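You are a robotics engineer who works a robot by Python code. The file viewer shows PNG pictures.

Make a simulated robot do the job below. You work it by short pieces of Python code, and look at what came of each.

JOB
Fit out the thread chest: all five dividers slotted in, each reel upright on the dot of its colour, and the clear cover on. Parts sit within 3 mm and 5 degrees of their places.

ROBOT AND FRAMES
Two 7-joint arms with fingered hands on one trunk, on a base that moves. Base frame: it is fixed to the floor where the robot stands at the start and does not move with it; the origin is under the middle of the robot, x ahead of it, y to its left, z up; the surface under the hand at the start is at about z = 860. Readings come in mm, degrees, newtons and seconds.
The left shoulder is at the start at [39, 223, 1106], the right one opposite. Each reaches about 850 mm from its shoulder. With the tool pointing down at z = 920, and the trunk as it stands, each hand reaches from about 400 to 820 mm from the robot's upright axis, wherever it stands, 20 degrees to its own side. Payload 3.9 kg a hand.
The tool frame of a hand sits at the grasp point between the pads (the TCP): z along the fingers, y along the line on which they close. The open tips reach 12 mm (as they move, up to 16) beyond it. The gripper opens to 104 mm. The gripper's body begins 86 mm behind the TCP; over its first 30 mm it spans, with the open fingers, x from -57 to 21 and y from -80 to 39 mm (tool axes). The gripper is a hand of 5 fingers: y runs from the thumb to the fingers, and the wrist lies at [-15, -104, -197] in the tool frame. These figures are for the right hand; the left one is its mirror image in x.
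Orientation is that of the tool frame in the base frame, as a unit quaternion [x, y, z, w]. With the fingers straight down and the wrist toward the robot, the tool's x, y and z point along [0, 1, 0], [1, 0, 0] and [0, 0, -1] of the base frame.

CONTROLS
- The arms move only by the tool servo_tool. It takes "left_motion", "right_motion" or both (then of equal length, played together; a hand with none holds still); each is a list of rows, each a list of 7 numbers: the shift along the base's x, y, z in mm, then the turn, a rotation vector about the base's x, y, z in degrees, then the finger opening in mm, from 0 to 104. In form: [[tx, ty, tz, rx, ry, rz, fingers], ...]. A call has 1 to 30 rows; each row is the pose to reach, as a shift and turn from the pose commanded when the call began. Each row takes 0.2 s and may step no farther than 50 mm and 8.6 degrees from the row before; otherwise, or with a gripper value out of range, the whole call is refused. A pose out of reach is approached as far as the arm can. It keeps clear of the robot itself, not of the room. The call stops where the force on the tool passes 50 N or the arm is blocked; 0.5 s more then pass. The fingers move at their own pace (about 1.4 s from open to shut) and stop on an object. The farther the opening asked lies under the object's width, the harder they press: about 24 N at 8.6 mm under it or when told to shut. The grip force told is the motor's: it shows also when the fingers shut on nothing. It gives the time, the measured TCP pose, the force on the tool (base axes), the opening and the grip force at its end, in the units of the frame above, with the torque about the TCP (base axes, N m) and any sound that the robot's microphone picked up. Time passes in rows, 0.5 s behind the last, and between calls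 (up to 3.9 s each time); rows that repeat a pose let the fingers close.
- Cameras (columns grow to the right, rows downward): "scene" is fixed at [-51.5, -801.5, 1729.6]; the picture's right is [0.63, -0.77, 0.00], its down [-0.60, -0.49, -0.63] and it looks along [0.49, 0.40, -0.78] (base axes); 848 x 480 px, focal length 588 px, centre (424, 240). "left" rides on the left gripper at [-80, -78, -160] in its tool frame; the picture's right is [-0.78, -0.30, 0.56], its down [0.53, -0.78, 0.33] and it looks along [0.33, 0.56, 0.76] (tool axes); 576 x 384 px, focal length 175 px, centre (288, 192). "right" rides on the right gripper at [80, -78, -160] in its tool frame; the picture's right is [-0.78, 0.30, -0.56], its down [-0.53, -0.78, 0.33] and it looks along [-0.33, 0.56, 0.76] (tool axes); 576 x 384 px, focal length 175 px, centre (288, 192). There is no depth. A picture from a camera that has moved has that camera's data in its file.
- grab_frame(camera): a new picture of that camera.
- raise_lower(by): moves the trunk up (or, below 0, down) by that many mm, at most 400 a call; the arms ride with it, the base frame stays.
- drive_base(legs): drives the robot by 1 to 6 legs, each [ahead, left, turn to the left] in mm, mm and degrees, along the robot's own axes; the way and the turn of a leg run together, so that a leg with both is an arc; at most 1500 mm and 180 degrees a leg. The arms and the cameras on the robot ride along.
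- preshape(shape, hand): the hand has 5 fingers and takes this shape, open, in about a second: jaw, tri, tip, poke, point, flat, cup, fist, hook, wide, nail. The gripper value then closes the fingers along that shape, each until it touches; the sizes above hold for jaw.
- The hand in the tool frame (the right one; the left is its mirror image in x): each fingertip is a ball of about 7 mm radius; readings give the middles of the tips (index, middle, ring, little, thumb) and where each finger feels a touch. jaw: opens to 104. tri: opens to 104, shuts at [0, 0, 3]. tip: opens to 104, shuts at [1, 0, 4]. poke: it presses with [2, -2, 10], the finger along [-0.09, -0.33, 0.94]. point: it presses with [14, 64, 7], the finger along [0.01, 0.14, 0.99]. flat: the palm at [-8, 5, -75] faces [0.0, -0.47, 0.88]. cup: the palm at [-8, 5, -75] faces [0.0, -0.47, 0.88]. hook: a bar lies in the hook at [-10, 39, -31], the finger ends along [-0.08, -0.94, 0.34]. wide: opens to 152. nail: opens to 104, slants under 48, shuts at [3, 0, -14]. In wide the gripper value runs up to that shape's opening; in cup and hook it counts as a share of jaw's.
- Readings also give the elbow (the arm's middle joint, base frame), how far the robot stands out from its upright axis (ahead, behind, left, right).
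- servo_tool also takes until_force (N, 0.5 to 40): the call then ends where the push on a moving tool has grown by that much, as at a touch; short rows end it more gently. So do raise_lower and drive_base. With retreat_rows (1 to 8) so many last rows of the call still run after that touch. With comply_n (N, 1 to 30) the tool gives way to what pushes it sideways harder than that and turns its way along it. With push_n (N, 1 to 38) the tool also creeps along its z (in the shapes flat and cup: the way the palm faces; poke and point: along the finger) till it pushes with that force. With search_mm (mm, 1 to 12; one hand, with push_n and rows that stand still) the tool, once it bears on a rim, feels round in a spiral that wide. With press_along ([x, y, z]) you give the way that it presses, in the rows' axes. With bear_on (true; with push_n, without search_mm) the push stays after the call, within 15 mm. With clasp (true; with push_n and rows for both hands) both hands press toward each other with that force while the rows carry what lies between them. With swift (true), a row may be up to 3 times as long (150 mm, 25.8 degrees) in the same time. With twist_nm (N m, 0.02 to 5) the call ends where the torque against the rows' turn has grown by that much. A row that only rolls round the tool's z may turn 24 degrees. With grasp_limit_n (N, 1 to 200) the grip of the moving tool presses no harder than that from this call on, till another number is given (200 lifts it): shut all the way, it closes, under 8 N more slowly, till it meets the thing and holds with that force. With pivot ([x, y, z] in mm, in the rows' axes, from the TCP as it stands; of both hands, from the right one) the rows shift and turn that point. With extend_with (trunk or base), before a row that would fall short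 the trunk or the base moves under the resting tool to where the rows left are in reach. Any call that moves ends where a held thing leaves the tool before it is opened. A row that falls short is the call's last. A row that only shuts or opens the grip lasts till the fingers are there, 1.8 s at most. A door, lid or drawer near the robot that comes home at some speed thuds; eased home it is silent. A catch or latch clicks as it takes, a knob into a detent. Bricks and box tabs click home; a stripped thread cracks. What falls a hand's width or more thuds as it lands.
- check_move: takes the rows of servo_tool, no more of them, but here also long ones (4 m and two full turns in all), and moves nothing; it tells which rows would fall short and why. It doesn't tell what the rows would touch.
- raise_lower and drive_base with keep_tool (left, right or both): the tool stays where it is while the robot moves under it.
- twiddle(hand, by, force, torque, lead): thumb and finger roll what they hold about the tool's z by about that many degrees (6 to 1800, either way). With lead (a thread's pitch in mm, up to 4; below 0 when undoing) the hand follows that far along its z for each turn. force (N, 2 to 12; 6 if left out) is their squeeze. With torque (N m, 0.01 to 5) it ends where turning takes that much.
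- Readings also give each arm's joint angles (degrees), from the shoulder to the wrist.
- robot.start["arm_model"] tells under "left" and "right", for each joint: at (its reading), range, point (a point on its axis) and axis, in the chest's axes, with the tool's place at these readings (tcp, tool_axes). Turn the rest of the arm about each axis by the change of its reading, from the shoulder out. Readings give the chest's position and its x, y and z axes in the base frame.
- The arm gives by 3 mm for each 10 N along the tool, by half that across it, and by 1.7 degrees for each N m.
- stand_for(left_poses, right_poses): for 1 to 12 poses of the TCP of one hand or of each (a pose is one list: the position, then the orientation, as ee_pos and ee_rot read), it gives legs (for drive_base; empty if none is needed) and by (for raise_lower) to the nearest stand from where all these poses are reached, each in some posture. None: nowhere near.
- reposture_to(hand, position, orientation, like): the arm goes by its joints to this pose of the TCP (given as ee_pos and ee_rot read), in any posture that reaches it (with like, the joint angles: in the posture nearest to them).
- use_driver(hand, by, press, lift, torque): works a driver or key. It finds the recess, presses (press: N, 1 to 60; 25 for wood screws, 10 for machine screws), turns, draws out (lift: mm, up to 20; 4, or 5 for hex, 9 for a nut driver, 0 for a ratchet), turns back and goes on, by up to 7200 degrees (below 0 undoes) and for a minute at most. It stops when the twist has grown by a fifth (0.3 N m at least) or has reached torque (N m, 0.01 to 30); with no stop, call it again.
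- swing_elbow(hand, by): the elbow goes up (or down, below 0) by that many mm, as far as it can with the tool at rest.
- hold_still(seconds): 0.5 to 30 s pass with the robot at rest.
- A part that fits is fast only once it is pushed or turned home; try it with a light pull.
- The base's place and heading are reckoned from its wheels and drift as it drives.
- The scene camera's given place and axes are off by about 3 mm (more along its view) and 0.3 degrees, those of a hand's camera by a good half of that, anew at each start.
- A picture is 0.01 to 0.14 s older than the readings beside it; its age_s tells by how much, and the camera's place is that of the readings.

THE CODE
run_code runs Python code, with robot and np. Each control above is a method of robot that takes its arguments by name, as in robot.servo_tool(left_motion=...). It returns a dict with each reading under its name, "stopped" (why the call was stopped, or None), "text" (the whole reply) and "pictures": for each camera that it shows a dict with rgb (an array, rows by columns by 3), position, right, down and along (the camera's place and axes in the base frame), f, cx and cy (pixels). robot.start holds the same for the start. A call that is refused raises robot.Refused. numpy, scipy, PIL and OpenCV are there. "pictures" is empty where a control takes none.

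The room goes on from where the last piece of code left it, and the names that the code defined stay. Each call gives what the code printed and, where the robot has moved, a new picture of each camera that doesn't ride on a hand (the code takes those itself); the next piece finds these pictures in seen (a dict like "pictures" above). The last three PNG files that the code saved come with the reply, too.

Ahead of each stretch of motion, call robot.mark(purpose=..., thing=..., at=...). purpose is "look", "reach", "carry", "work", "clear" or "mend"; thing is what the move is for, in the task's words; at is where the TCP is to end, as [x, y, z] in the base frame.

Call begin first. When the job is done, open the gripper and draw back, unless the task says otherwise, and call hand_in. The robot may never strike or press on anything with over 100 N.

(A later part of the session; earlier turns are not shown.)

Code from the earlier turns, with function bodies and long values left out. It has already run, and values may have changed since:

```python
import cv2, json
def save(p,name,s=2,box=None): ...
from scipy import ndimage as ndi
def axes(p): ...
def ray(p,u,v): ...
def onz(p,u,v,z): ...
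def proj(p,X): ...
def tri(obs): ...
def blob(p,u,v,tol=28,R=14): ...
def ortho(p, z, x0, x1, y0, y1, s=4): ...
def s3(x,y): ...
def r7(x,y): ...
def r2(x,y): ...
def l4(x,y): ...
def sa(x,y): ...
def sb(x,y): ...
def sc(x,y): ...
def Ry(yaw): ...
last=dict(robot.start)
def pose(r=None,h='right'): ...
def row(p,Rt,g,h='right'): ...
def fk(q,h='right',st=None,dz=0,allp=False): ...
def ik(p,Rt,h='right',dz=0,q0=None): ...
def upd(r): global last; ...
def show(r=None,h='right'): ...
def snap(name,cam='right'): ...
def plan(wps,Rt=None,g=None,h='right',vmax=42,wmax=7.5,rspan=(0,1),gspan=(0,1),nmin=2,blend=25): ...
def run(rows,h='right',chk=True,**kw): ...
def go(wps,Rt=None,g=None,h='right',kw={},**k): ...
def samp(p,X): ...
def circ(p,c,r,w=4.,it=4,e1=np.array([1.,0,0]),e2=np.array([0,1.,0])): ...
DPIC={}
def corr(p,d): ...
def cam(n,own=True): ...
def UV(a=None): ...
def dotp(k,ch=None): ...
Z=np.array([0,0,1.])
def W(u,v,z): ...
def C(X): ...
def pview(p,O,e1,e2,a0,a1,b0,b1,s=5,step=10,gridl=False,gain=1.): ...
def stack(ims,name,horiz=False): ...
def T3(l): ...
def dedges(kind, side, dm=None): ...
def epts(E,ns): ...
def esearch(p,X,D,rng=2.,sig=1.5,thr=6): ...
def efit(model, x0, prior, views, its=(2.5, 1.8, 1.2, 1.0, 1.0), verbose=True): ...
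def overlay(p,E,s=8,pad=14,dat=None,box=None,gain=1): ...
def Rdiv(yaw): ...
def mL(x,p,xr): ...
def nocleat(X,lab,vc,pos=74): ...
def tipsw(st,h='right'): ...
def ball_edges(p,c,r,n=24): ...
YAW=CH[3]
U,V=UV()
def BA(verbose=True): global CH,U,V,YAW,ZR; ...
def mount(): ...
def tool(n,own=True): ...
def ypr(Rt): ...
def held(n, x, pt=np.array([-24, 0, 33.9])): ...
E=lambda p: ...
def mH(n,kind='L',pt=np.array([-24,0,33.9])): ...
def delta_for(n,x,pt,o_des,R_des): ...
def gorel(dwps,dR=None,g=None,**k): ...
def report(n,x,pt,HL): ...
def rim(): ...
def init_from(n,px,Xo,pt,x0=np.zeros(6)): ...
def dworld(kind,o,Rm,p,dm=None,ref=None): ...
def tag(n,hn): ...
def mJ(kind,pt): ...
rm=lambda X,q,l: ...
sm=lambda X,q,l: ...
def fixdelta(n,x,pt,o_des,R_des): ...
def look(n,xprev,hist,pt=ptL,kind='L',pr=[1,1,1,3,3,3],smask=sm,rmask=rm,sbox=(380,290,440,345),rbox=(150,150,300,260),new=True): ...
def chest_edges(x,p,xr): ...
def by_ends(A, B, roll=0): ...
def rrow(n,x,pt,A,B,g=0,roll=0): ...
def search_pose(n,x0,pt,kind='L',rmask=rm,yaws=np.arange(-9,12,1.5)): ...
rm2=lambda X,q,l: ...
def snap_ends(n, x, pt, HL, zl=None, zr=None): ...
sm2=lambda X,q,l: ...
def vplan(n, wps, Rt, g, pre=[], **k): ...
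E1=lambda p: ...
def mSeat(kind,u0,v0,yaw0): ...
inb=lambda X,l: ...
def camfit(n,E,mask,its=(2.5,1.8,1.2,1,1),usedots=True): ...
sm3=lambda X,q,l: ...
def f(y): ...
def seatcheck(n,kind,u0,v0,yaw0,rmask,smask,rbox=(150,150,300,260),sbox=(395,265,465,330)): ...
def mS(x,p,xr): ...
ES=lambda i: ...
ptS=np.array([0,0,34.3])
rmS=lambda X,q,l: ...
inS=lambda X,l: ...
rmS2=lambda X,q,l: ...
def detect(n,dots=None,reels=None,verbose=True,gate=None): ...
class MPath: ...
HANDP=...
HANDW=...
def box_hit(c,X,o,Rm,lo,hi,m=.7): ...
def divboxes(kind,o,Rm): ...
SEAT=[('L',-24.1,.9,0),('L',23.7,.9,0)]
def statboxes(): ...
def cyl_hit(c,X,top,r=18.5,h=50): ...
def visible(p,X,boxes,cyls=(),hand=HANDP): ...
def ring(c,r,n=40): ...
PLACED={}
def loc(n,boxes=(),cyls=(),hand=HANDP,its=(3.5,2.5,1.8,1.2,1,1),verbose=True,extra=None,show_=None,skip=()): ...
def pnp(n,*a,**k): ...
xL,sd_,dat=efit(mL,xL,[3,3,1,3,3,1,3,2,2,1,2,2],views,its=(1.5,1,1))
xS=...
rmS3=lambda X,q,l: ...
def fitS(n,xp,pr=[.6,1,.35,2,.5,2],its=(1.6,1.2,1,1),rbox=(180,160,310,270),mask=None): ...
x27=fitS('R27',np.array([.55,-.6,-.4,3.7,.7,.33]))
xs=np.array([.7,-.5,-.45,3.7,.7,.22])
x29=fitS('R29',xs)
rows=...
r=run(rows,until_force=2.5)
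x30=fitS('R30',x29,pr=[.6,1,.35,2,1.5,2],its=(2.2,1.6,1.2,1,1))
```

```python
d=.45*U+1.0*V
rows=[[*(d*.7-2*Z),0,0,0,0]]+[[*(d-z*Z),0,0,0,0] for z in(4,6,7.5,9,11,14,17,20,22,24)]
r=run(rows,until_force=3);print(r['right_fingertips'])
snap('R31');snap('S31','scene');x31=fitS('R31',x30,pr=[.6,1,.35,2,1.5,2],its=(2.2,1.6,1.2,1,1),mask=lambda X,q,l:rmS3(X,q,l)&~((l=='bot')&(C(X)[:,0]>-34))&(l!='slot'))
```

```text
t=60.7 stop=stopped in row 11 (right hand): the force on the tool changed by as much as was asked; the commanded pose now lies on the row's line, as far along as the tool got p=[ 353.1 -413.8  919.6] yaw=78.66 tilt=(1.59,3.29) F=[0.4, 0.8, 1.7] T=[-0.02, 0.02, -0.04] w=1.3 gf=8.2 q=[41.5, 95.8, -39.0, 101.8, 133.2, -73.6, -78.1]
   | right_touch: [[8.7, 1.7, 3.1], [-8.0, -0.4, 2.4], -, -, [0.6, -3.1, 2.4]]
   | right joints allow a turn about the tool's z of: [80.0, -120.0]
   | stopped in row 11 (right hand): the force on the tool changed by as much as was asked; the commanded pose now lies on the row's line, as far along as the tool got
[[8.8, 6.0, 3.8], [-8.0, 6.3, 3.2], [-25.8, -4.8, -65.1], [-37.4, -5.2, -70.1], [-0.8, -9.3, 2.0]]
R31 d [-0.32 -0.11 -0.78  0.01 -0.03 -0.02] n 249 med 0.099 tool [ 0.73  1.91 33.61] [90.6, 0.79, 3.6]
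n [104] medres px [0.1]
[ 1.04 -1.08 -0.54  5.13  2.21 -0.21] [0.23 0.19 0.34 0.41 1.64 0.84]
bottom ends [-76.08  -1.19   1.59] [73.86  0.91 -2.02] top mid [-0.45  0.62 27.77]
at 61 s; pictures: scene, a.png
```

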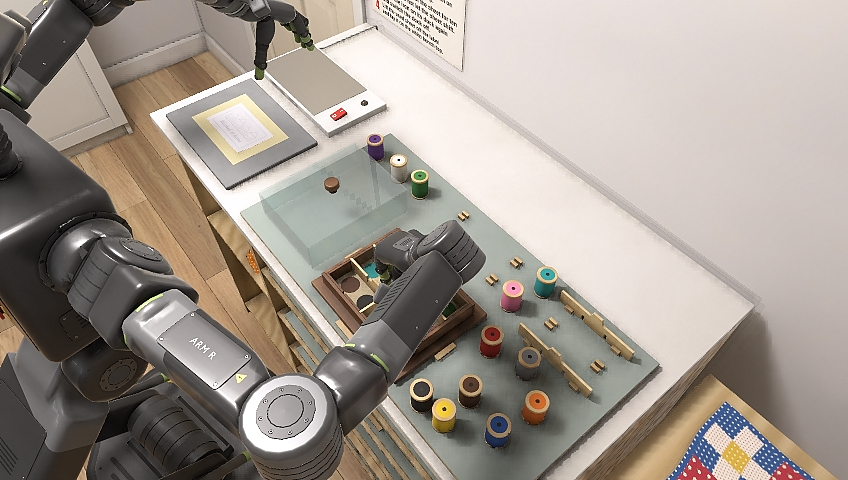

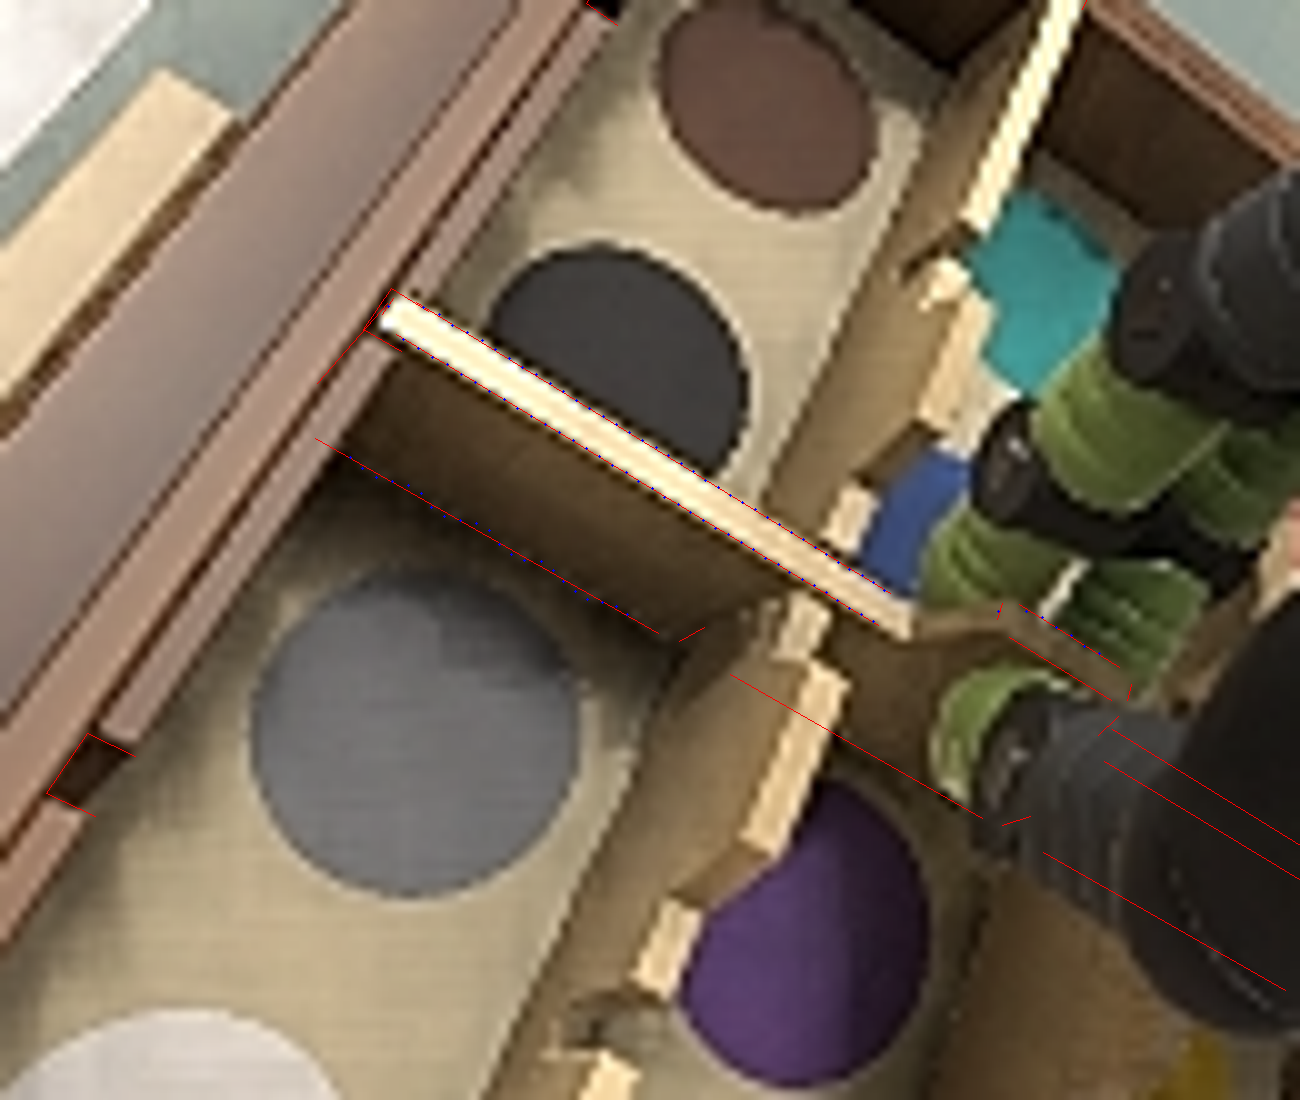

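```python
d=-2.4*V+.4*Z
r=run([[*(d*.5),0,0,0,0],[*d,0,0,0,0],[*d,0,0,0,0]],until_force=3)
robot.mark(purpose='clear',thing='first short divider',at=W(0,0,58).round().tolist())
run([[0,0,0,0,0,0,12],[*(.8*V+Z),0,0,0,20],[*(V+9*Z),0,0,0,20],[*(V+25*Z),0,0,0,20]]);snap('R32');snap('S32','scene')
SEAT.append(('S',-.2,0,90));loc('R32',hand=HANDW)
g4=W(xS[6]+.8,xS[7]+.4,22.)
robot.mark(purpose='reach',thing='second short divider',at=g4.round().tolist())
r=run(vplan('R32',[W(25,-30,78),g4+[0,0,54],g4],Ry(YAW),20,vmax=44,rspan=(0,.8),blend=22))
snap('R33');snap('S33','scene')
def divextra(p,idx):
    return [(epts([e],[12]),np.tile(V,(12,1))) for i in idx for e in ES(i)(p) if e[2] in('tf','tb')]
loc('R33',hand=HANDW,extra=divextra(cam('R33'),[0,2]))
camfit('R33',lambda p:ES(0)(p)+ES(2)(p),lambda X,q,l:~HANDW.contains_points(q)&nocleat(X,l,-250,52))
p=cam('R33');tp,tR=tool('R33');tw_=tp+tR.apply(np.array(last['right_fingertips']));print(C(tw_))
overlay(p,ES(0)(p)+ES(2)(p)+sum([ball_edges(p,tw_[i],7) for i in(0,1,4)],[]),6,box=(150,130,350,320)).save('c.png')
def seatfit(kind,u0,v0,y0,views):
    m=mSeat(kind,u0,v0,y0);vs=[]
    for n,hm in views:
        p=cam(n);vs.append((p,(lambda p,hm:lambda X,q,l:visible(p,X,statboxes(),list(PLACED.values()),hm)&(l!='bot')&(l!='slot')&(l!='end'))(p,hm)))
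    x,sd_,dat=efit(m,np.zeros(6),[1,1,.4,.5,1,.3],vs,its=(1.8,1.2,1,1),verbose=False)
    with np.printoptions(precision=2):print(kind,u0,v0,'du dv yaw roll dz pitch',x,sd_,[d[4].sum() for d in dat])
    return x
for a in[('L',-24,0,0),('L',24,0,0),('S',0,0,90)]:seatfit(*a,[('R32',HANDW),('S33',None)])
p=cam('S33');overlay(p,rim(),8,box=(325,225,480,370)).save('b.png')
```

```text
t=62.0 stop=None p=[ 351.8 -416.1  920.7] yaw=78.66 tilt=(1.59,3.29) F=[0.1, 0.2, 0.1] T=[-0.01, 0.01, -0.02] w=0.9 gf=7.6 q=[41.5, 95.9, -39.0, 101.5, 133.4, -73.9, -78.3]
   | right_touch: [[8.0, 1.6, 3.2], [-8.7, 1.0, 4.0], -, -, [0.3, -3.5, 2.7]]
   | right joints allow a turn about the tool's z of: [80.0, -120.0]
t=64.2 stop=None p=[ 353.  -414.4  943. ] yaw=78.66 tilt=(1.59,3.29) F=[-0.2, 0.4, -0.4] T=[0.02, -0.01, -0.01] w=21.5 gf=0.1 q=[43.1, 95.8, -36.1, 101.5, 133.4, -77.2, -75.4]
   | right joints allow a turn about the tool's z of: [80.0, -50.0]
R32 d [ 0.2   0.52 -0.31  0.05  0.04 -0.03] n 242 med 0.099 tool [ 0.83  1.14 58.47] [90.6, 0.82, 3.59]
t=69.5 stop=None p=[ 516.2 -705.3  906.7] yaw=-11.93 tilt=(0.27,0.22) F=[-0.7, -0.3, -0.7] T=[0.04, 0.03, -0.05] w=21.5 gf=0.0 q=[65.3, 65.8, -27.3, 43.2, 69.7, -68.6, -22.5]
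   | right joints allow a turn about the tool's z of: [100.0, -10.0]
R33 d [-0.83  0.07 -0.55 -0.08 -0.01 -0.05] n 127 med 0.091 tool [ 221.61 -249.31   21.13] [0.03, 0.13, 0.15]
d [-0.22 -0.04 -0.39 -0.14 -0.15 -0.  ] n 364 tool [ 221.62 -249.5    21.07] [0.01, 0.02, 0.26]
[[ 238.5 -241.2   16.6]
 [ 239.4 -257.5   16.7]
 [ 215.1 -275.1   76.6]
 [ 213.2 -285.8   83. ]
 [ 203.4 -249.6   17.6]]
L -24 0 du dv yaw roll dz pitch [ 0.01 -0.19  0.06 -0.11  0.74 -0.06] [0.2  0.2  0.07 0.29 0.4  0.21] [np.int64(152), np.int64(82)]
L 24 0 du dv yaw roll dz pitch [ 0.05 -0.27  0.   -0.22  0.85  0.05] [0.33 0.19 0.12 0.45 0.44 0.23] [np.int64(73), np.int64(87)]
S 0 0 du dv yaw roll dz pitch [ 0.05  0.59 -0.03 -2.59  0.51  0.01] [0.28 0.42 0.15 0.5  0.61 0.25] [np.int64(81), np.int64(99)]
at 69 s; pictures: scene, c.png, b.png
```

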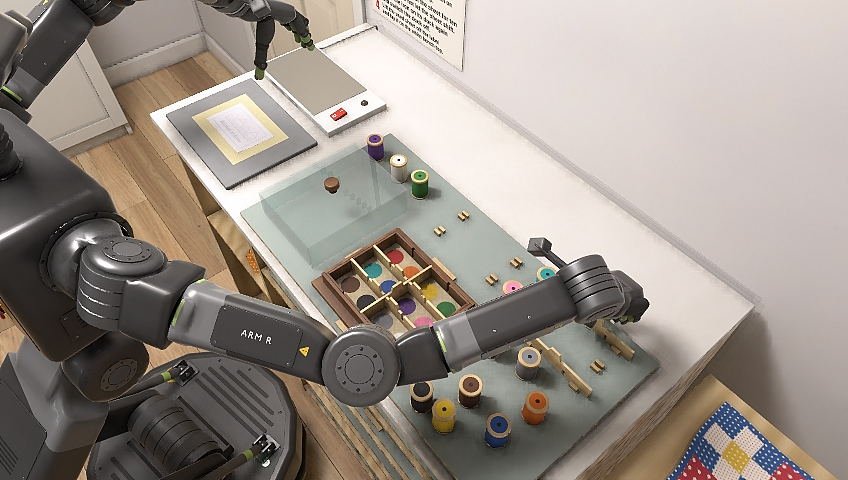

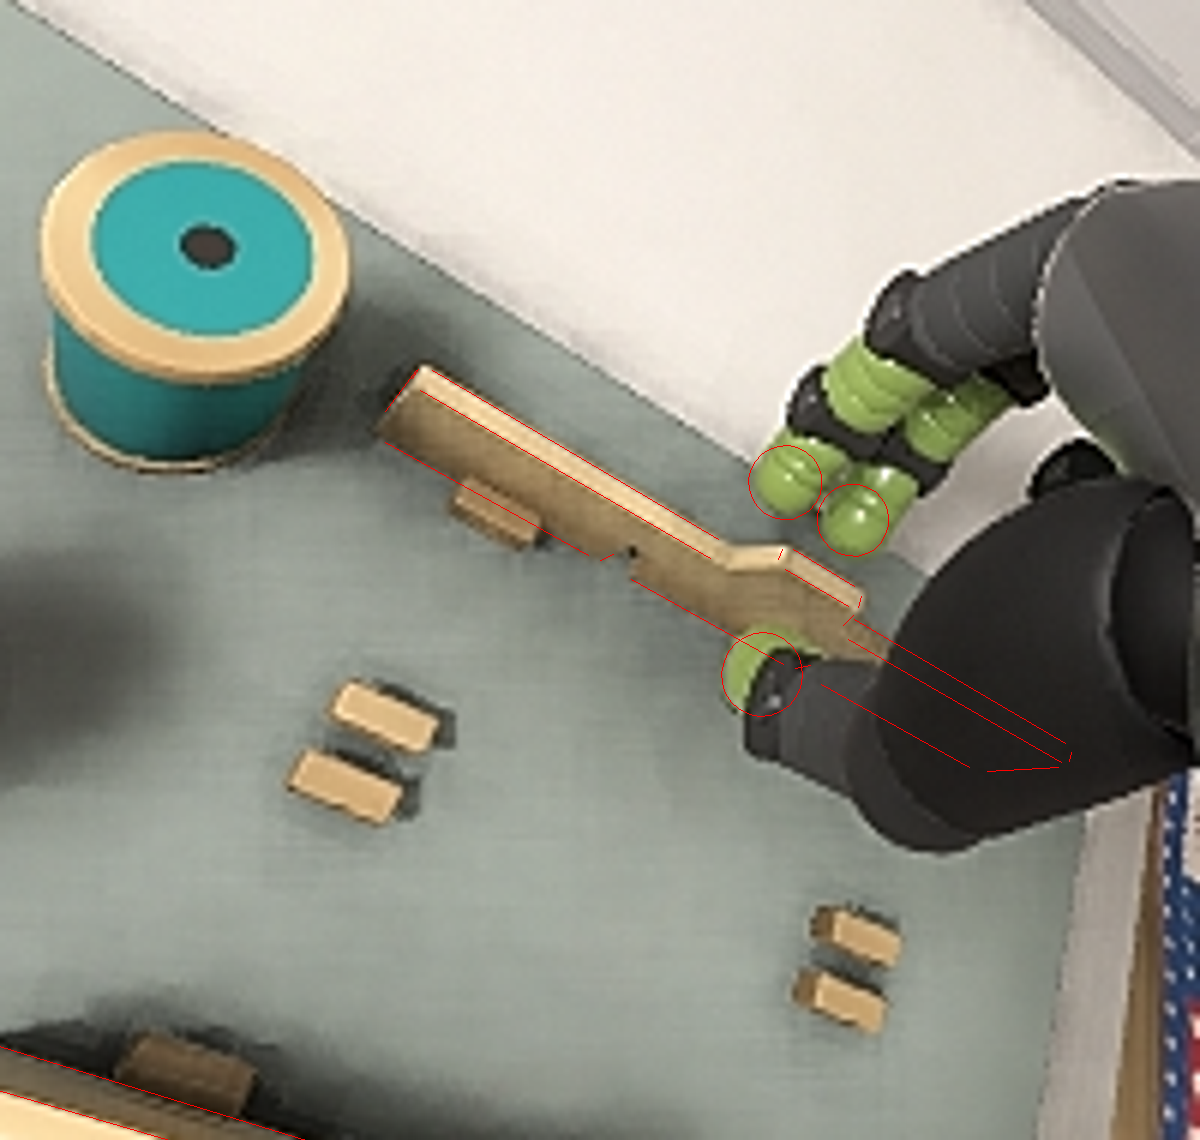

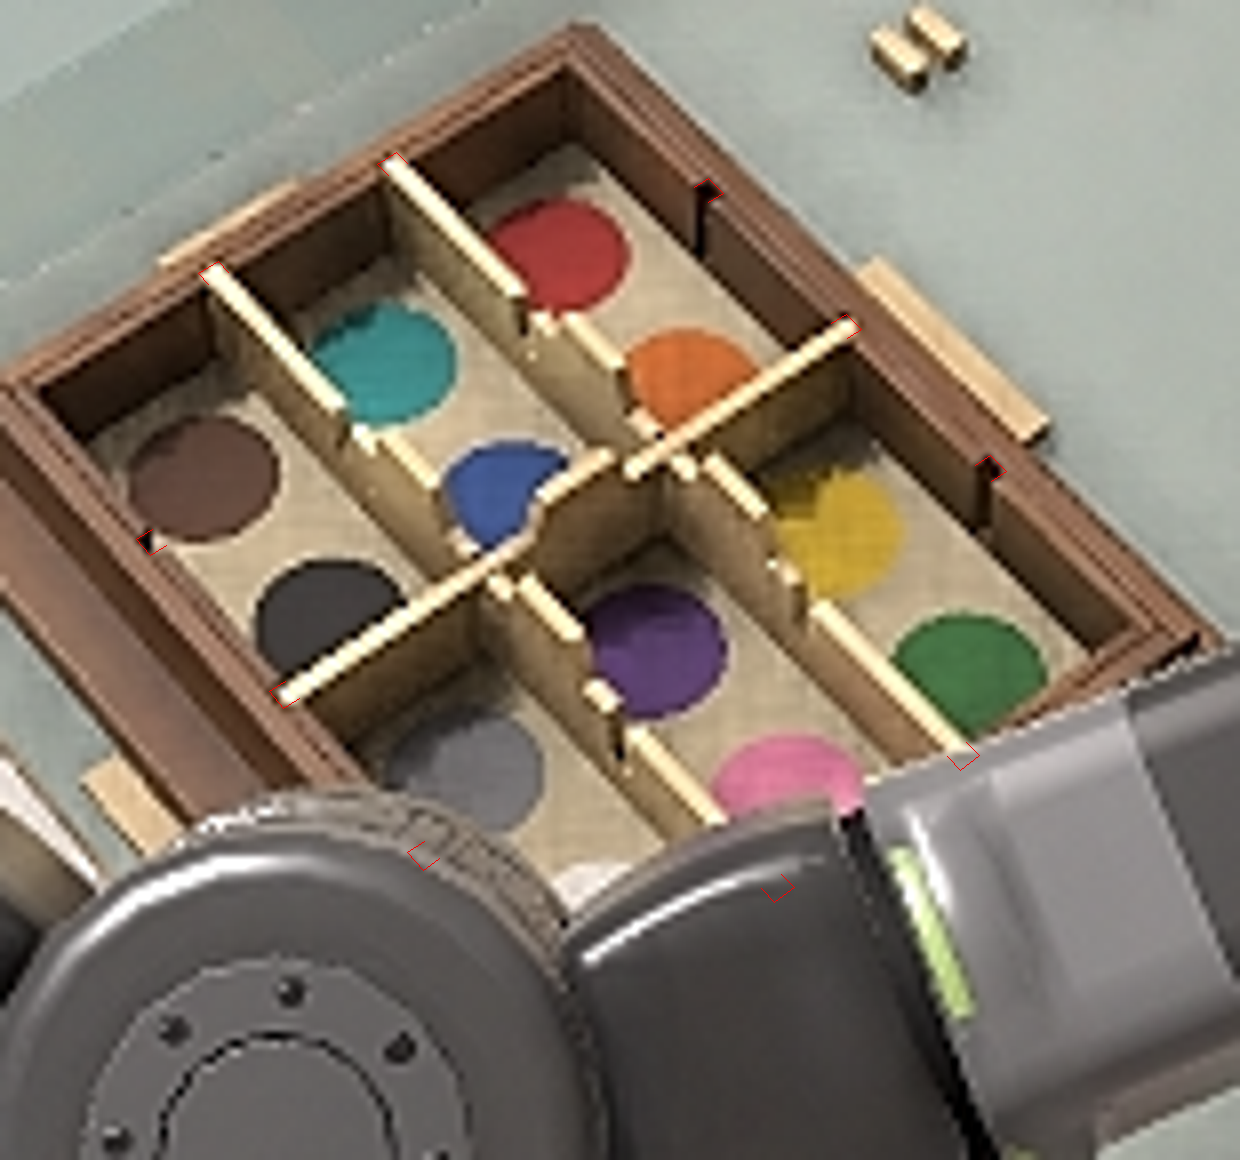

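```python
SEAT[0]=('L',-24,-.2,0);SEAT[1]=('L',24,-.2,0)
d=-.6*U+.3*V+.6*Z
r=run([[*d,0,0,0,10],[*d,0,0,0,0],[*d,0,0,0,0],[*d,0,0,0,0]],grasp_limit_n=8);print(r['right_fingertips'])
snap('R34');DPIC['R34']=np.zeros(6)
camfit('R34',lambda p:ES(0)(p),lambda X,q,l:~HANDP.contains_points(q)&nocleat(X,l,-250,52))
loc('R34',extra=divextra(cam('R34'),[0]))
tp,tR=tool('R34');zin=(C(tp)[2]-xL[6])-34.3;print('z in hand',zin)
robot.mark(purpose='carry',thing='second short divider',at=W(0,49,34).round().tolist())
r=run([[0,0,4,0,0,0,0],[0,0,15,0,0,0,0],[0,0,35,0,0,0,0],[*(-2*U+2*V+55*Z),0,0,0,0],[*(-10*U+10*V+66*Z),0,0,0,0]]);print(r['right_fingertips'])
snap('R35');snap('S35','scene');x0=np.array([.4,-.8,zin,2,0,0])
loc('R35',divboxes('S',*held('R35',x0,ptS)),extra=divextra(cam('R35'),[0]))
x35,_=look('R35',x0,[],pt=ptS,kind='S',pr=[1,1,.4,3,1,3],rmask=rmS,smask=lambda X,q,l:(C(X)[:,1]<-258)&(l!='tf'),sbox=(565,265,655,355),rbox=(180,160,310,270),new=False)
```

```text
t=71.6 stop=None p=[ 516.8 -703.9  907.3] yaw=-11.93 tilt=(0.11,0.23) F=[0.2, 0.1, 0.3] T=[0.02, -0.02, 0.01] w=5.3 gf=0.0 q=[65.2, 66.0, -27.3, 43.7, 69.7, -68.7, -22.2]
   | right_mean force: [-0.13, 0.12, 0.08]
   | right_touch: [[8.2, -1.2, 5.3], -, -, -, [0.4, -6.3, 1.9]]
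   | right joints allow a turn about the tool's z of: [100.0, -10.0]
[[9.3, 5.4, 4.3], [-7.9, 10.3, 4.4], [-25.3, -6.5, -55.6], [-36.0, -8.4, -62.1], [0.3, -13.5, 3.1]]
d [-0.04 -0.3   0.69 -0.07 -0.22  0.08] n 263 tool [ 221.55 -248.29   21.77] [0.02, -0.05, 0.39]
R34 d [-0.96 -0.19  0.57 -0.01 -0.02 -0.02] n 102 med 0.092 tool [ 221.51 -248.09   21.73] [0.06, 0.07, 0.2]
z in hand 0.31318852747985204
t=73.2 stop=None p=[ 506.8 -692.6  972.7] yaw=-11.93 tilt=(0.27,0.22) F=[0.5, 1.0, -0.2] T=[0.0, -0.02, 0.01] w=0.7 gf=8.1 q=[70.8, 68.5, -27.2, 50.1, 67.1, -76.9, -17.5]
   | right_touch: [[7.7, -2.4, 4.3], [-9.6, 0.8, 1.5], -, -, [0.2, -4.7, 3.3]]
   | right joints allow a turn about the tool's z of: [100.0, -20.0]
[[8.6, 2.3, 4.6], [-8.9, 6.0, 2.9], [-25.0, -5.8, -63.7], [-35.3, -6.8, -68.6], [-0.7, -10.3, 2.2]]
R35 d [-0.72 -0.33 -0.85 -0.01 -0.04 -0.01] n 138 med 0.1 tool [ 208.8  -239.04   87.02] [0.03, 0.11, 0.22]
n [80, 43] medres px [0.1, 0.22]
own [  0.26  -5.13 -11.36  -0.85  -1.06   0.18] [0.28 0.68 1.22 0.45 1.2  0.58]
bottom ends [ 204.43 -164.34   62.99] [ 204.   -314.32   65.17] top mid [ 203.75 -238.92   92.07]
at 73 s; pictures: scene, a.png, b.png
```

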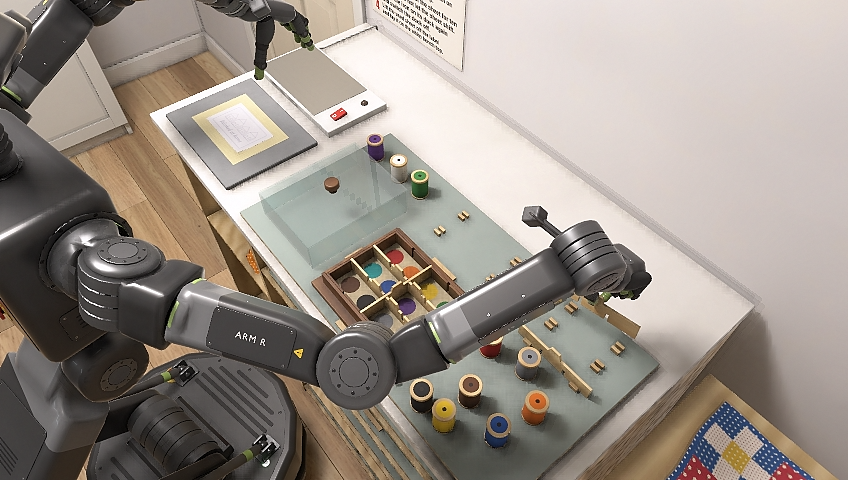

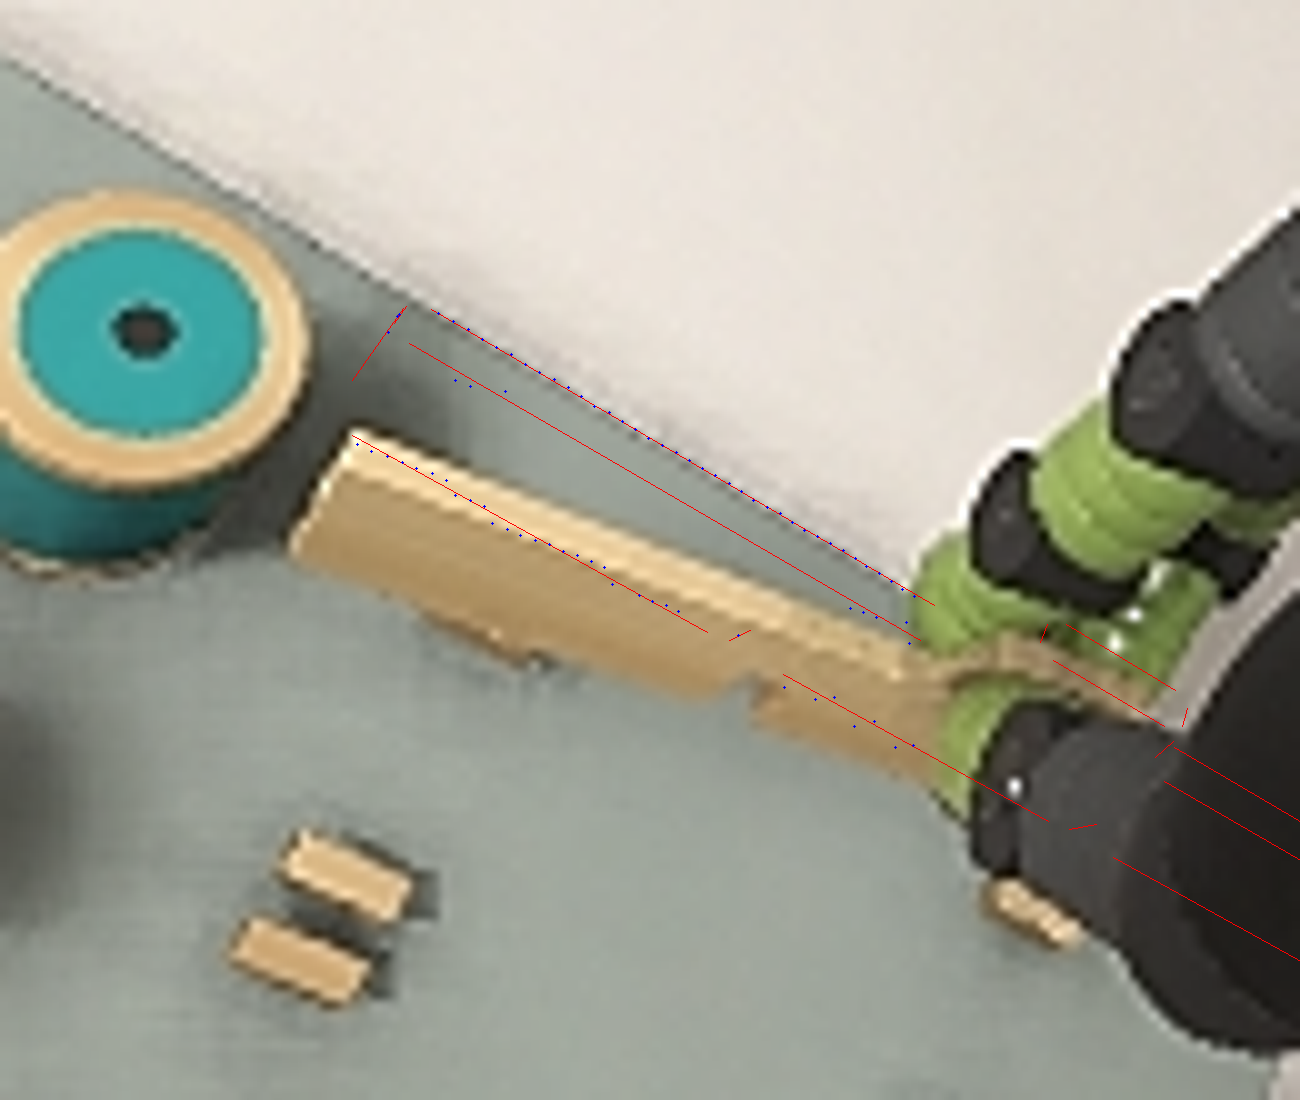

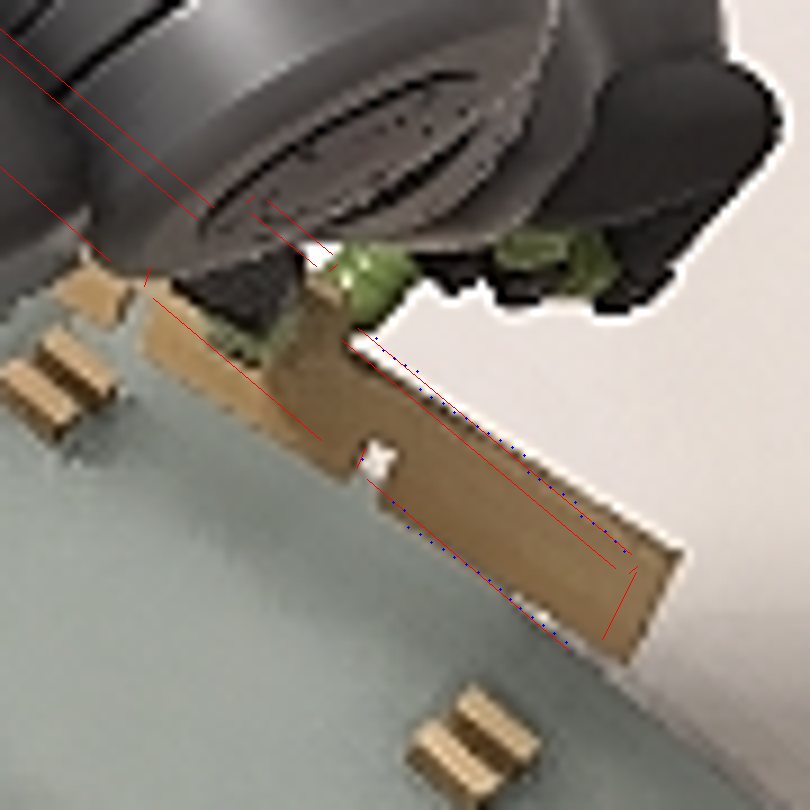

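```python
px=np.array([(352,445),(291,552),(710,697),(752,716),(1003,645)])/10+[180,160]
x0=init_from('R35',px,[[75,0,28],[75,2,0],[26.6,2,0],[21.4,2,0],[9,0,40]],ptS,np.array([0,-2,0,0,0,-8.]));print(x0)
x35,_=look('R35',x0,[],pt=ptS,kind='S',pr=[2,2,2,3,3,3],rmask=rmS,smask=lambda X,q,l:(C(X)[:,1]<-252)&(l!='tf'),sbox=(565,265,655,355),rbox=(180,160,310,270),new=False)
```

```text
[-1.8 -2.  -0.1  2.7 -4.1 -7.6]
n [118, 57] medres px [0.07, 0.07]
own [-1.78 -2.29  0.42  4.01 -3.6  -7.58] [0.22 0.27 0.57 0.22 0.62 0.3 ]
bottom ends [ 194.26 -168.78   48.35] [ 214.4 -317.2   56.5] top mid [ 206.12 -241.22   80.31]
at 73 s; pictures: a.png, b.png
```

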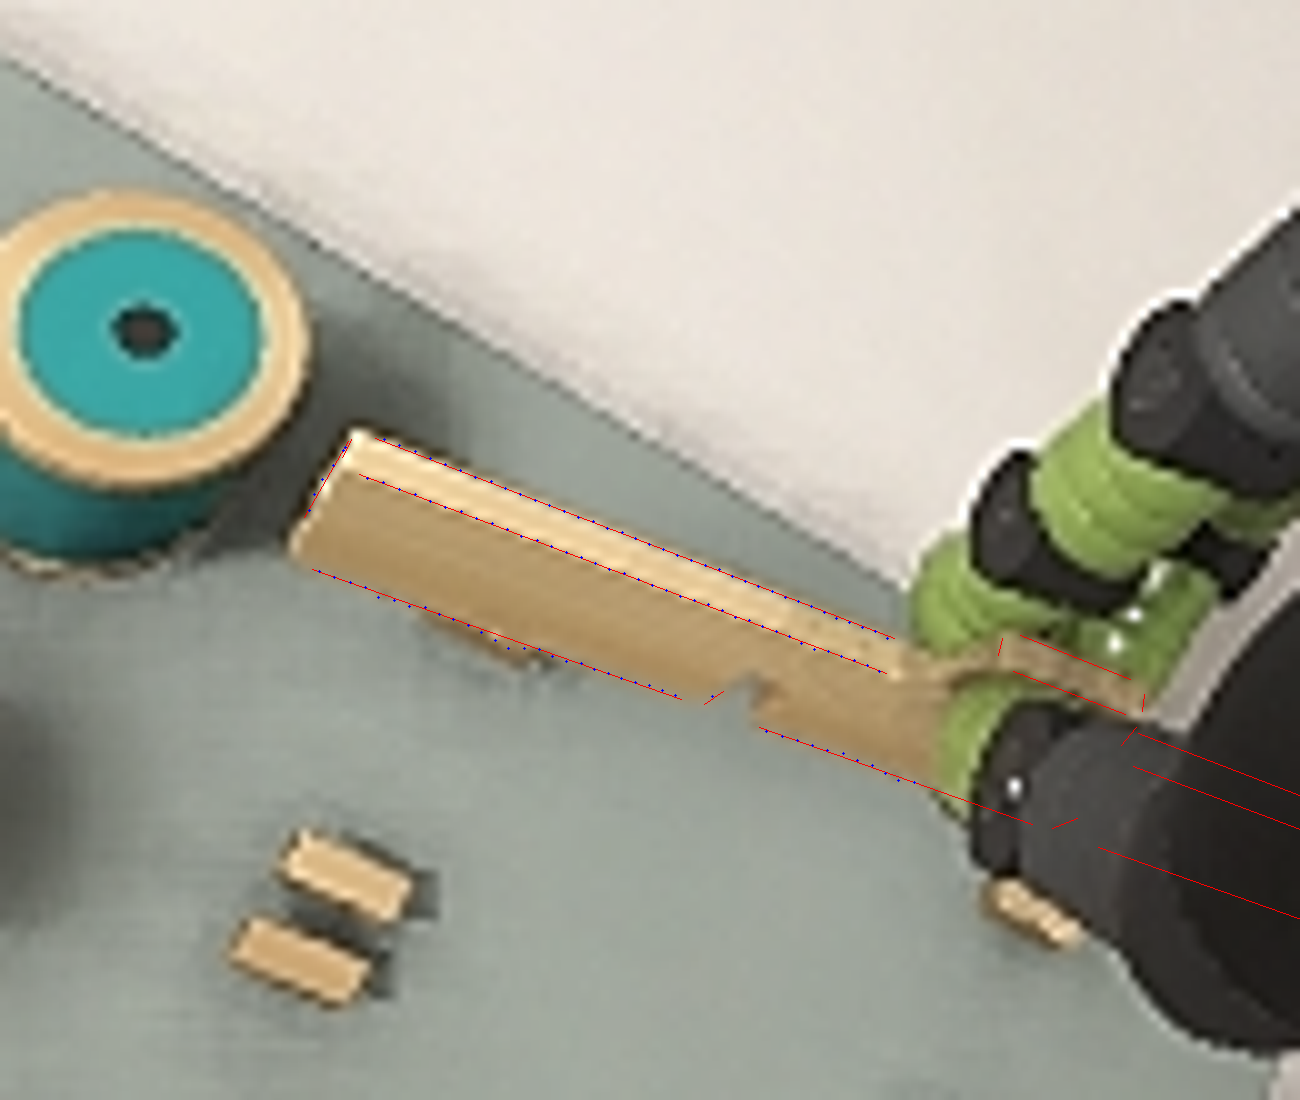

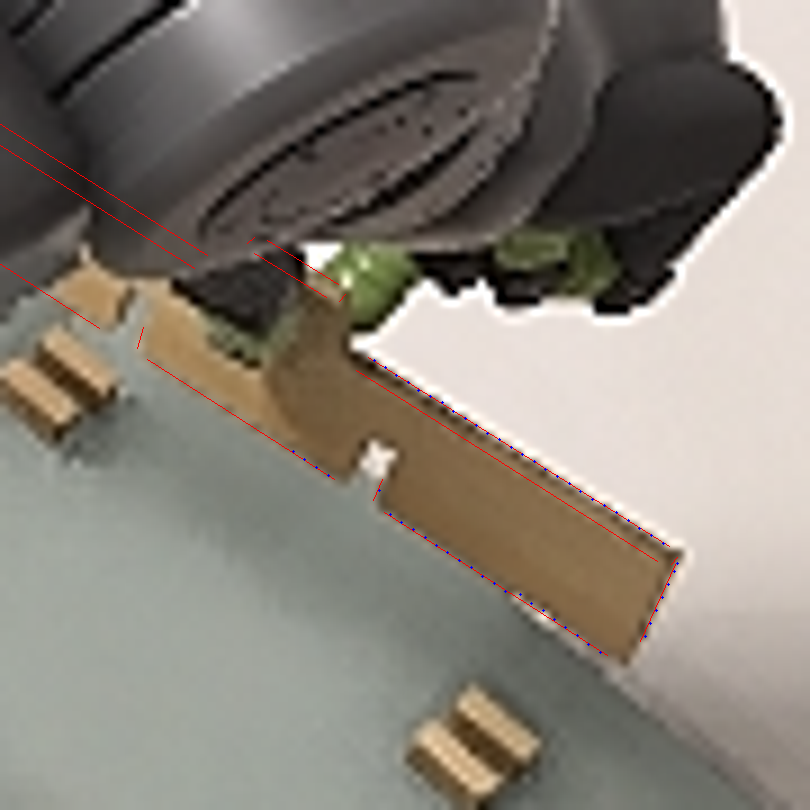

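```python
d,dR=delta_for('R35',x35,ptS,*by_ends((-75,48,36.5),(75,48,38)))
print(d,np.degrees(dR.as_rotvec()))
r=gorel([d*[.3,.3,0]+[0,0,4],d*[1,1,0]+[0,0,2],d],dR,vmax=38,rspan=(0,.88),blend=14);print(r['right_fingertips'])
snap('R36');snap('S36','scene');loc('R36',divboxes('S',*held('R36',x35,ptS)))
def searchS(n,x0):
    p=tag(n,n);im=cv2.GaussianBlur(np.asarray(p['rgb']).astype(np.float32),(0,0),.7).mean(2);best=[];a=np.linspace(18,72,14)
    for y in np.arange(-10,10,.3):
      for ro in np.arange(0,8,1.5):
        x=np.array([*x0[:3],ro,x0[4],y]);o,Rm=held(n,x,ptS)
        def sm_(t,z):
            q=proj(p,o+np.c_[a,np.full_like(a,t),np.full_like(a,z)]@Rm.T)-.5;return ndi.map_coordinates(im,[q[:,1],q[:,0]],order=1)
        top=sm_(0,28);f1=sm_(2,24);f2=sm_(2,4);f3=sm_(2,-4);b=sm_(-5,28)
        best.append((np.mean(np.minimum(top-f1,90))+.5*np.mean(np.minimum(top-b,40))-.7*np.mean(np.abs(f1-f2))+.3*np.mean(np.minimum(np.abs(f3-f2),40)),tuple(x)))
    return np.array(max(best)[1])
x0=searchS('R36',x35);print(x0)
x36=fitS('R36',x0,pr=[.6,1,.35,2,1,2],its=(2.2,1.6,1.2,1,1))
```

```text
[-146.1  326.8  -14.8] [ 4.9 -1.9 82.3]
t=77.6 stop=None p=[ 363.  -366.1  959.5] yaw=70.08 tilt=(-1.68,4.36) F=[0.1, 0.1, -0.5] T=[-0.04, 0.04, 0.0] w=0.2 gf=8.0 q=[39.3, 91.8, -26.1, 107.7, 128.1, -74.5, -55.0]
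   | right_touch: [[8.5, -1.0, 3.7], [-9.5, 0.4, 2.7], -, -, [-0.5, -5.6, 3.1]]
   | right joints allow a turn about the tool's z of: [70.0, -140.0]
[[8.6, 2.3, 4.6], [-8.9, 5.2, 2.8], [-26.2, -5.3, -65.7], [-37.3, -6.1, -70.9], [-0.3, -10.6, 3.8]]
R36 d [-0.26  0.07 -1.1  -0.08  0.02 -0.02] n 296 med 0.099 tool [ 0.68 50.34 73.4 ] [82.08, -2.61, 4.09]
[-1.8 -2.3  0.4  4.5 -3.6 -7.6]
R36 d [-0.26  0.07 -1.09 -0.08  0.02 -0.02] n 295 med 0.099 tool [ 0.69 50.35 73.39] [82.08, -2.61, 4.09]
n [125] medres px [0.1]
[-2.02 -2.35  0.36  4.18 -1.26 -8.17] [0.29 0.16 0.35 0.22 0.96 0.37]
bottom ends [-73.59  47.15  40.62] [76.34 48.21 36.36] top mid [ 2.17 47.76 66.48]
at 78 s; pictures: scene, a.png
```

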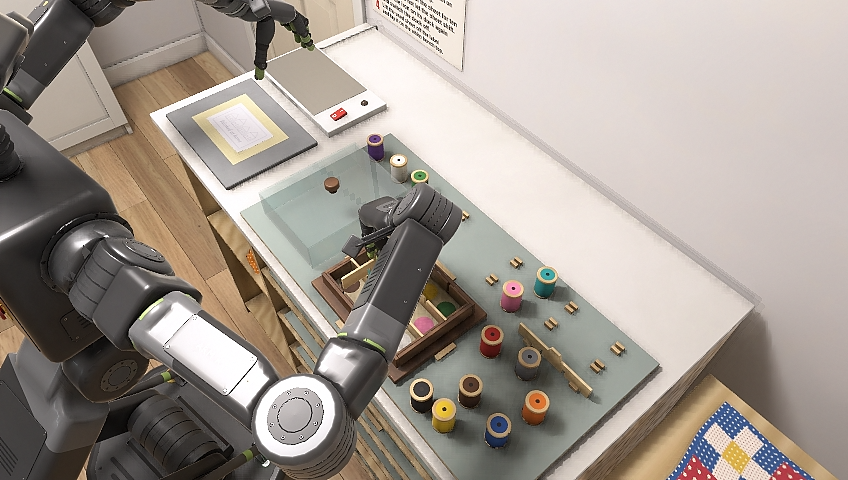

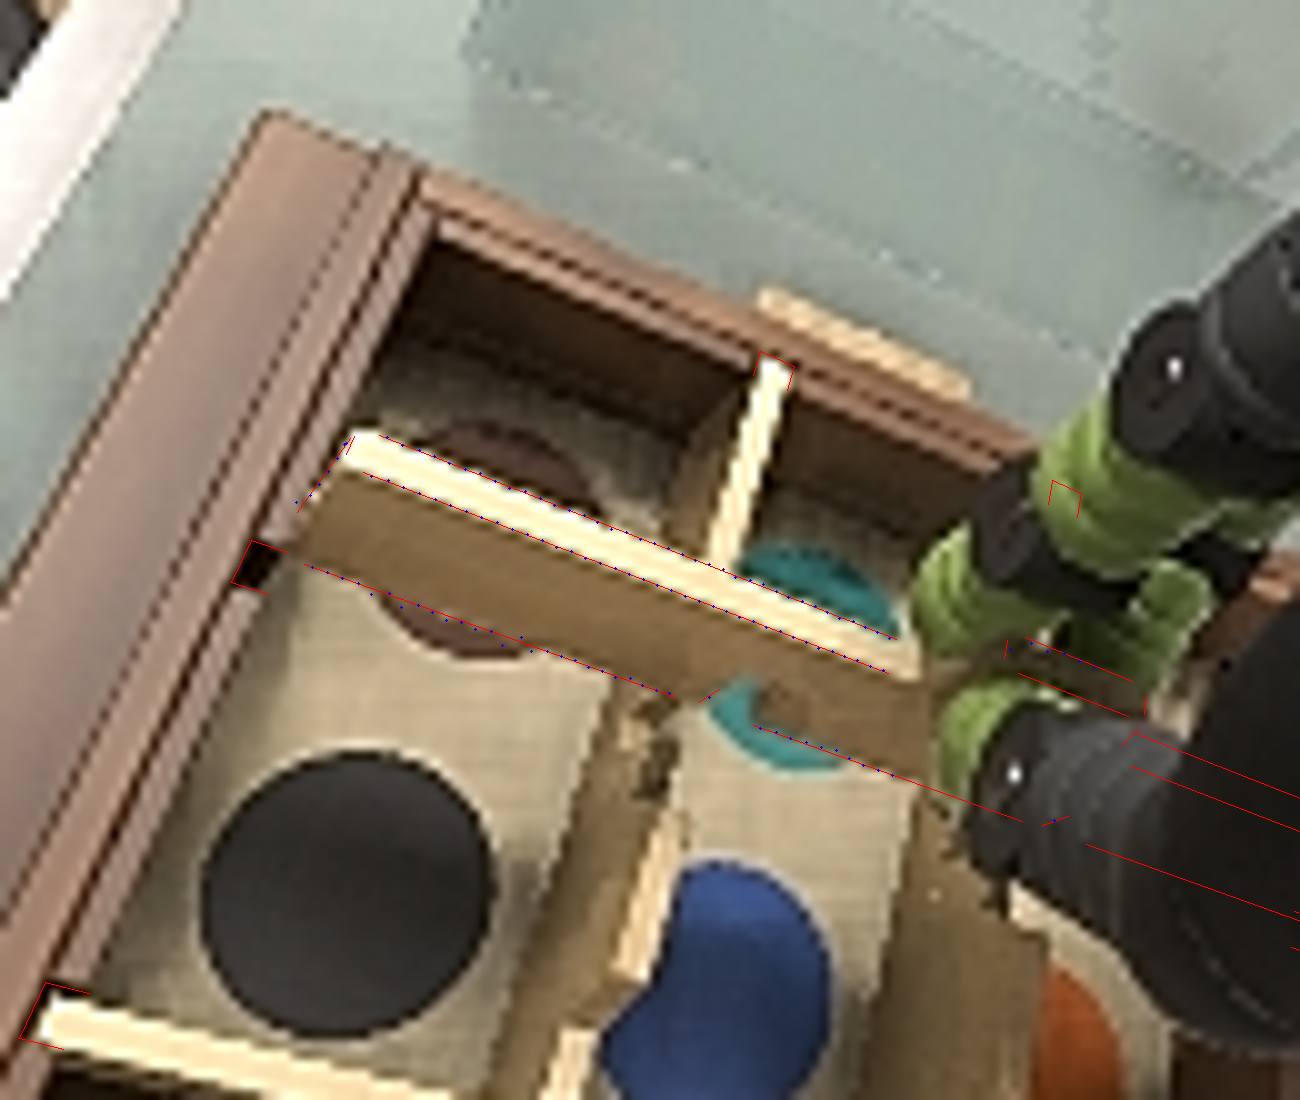

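```python
def jointS(vs,xp,pr=[1,1,.5,2,2,2]):
    x,sd_,dat=efit(mJ('S',ptS),xp,pr,[(tag(a,b),k) for a,b,k in vs],its=(1.5,1,1))
    with np.printoptions(precision=2):print('joint',x,sd_)
    return x
HS=[('R35','R35',rmS),('S35','R35',lambda X,q,l:(C(X)[:,1]<-252)&(l!='tf')),('R36','R36',rmS3)]
xj=jointS(HS,(x35+x36)/2);report('R36',xj,ptS,75)
robot.mark(purpose='work',thing='second short divider',at=W(-1,50,34).round().tolist())
rows=[rrow('R36',xj,ptS,(-74.5,47.9,35),(75.5,48,36)),rrow('R36',xj,ptS,(-75,48,32),(75,48,34.5)),rrow('R36',xj,ptS,(-75,48,30.5),(75,48,34))]
r=run(rows);print(r['right_fingertips'])
snap('R37');snap('S37','scene');x37=fitS('R37',xj);report('R37',xj,ptS,75)
```

```text
n [118, 57, 122] medres px [0.1, 0.07, 0.1]
joint [-1.7  -2.28  0.36  4.12 -3.64 -7.48] [0.17 0.17 0.36 0.16 0.51 0.25]
bottom ends [-72.52  48.19  37.55] [77.47 47.26 39.45] top mid [ 2.12 47.86 66.5 ]
t=78.5 stop=None p=[ 360.  -363.8  952.4] yaw=70.77 tilt=(-1.16,4.84) F=[0.6, -1.1, 0.1] T=[0.0, -0.03, 0.02] w=0.1 gf=8.7 q=[38.4, 94.0, -28.0, 108.7, 130.3, -71.6, -58.0]
   | right_touch: [[8.1, -0.5, 3.8], [-9.2, -0.1, 1.8], -, -, [0.8, -4.4, 2.3]]
   | right joints allow a turn about the tool's z of: [70.0, -140.0]
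[[9.1, 3.9, 3.4], [-8.4, 5.4, 2.7], [-26.2, -5.3, -65.7], [-37.3, -6.1, -70.9], [1.2, -10.3, 3.2]]
R37 d [-0.01  1.63 -0.77 -0.03  0.   -0.07] n 266 med 0.1 tool [-3.24 50.65 67.34] [82.63, -2.06, 4.69]
n [115] medres px [0.26]
[-1.2  -0.26  0.31  4.96 -2.05 -9.68] [0.22 0.2  0.34 0.32 0.93 0.4 ]
bottom ends [-77.16  46.87  32.98] [72.7  53.25 32.33] top mid [-2.12 50.23 60.65]
bottom ends [-76.05  48.23  30.73] [73.91 48.63 34.15] top mid [-1.71 48.25 60.43]
at 79 s; pictures: scene, a.png
```

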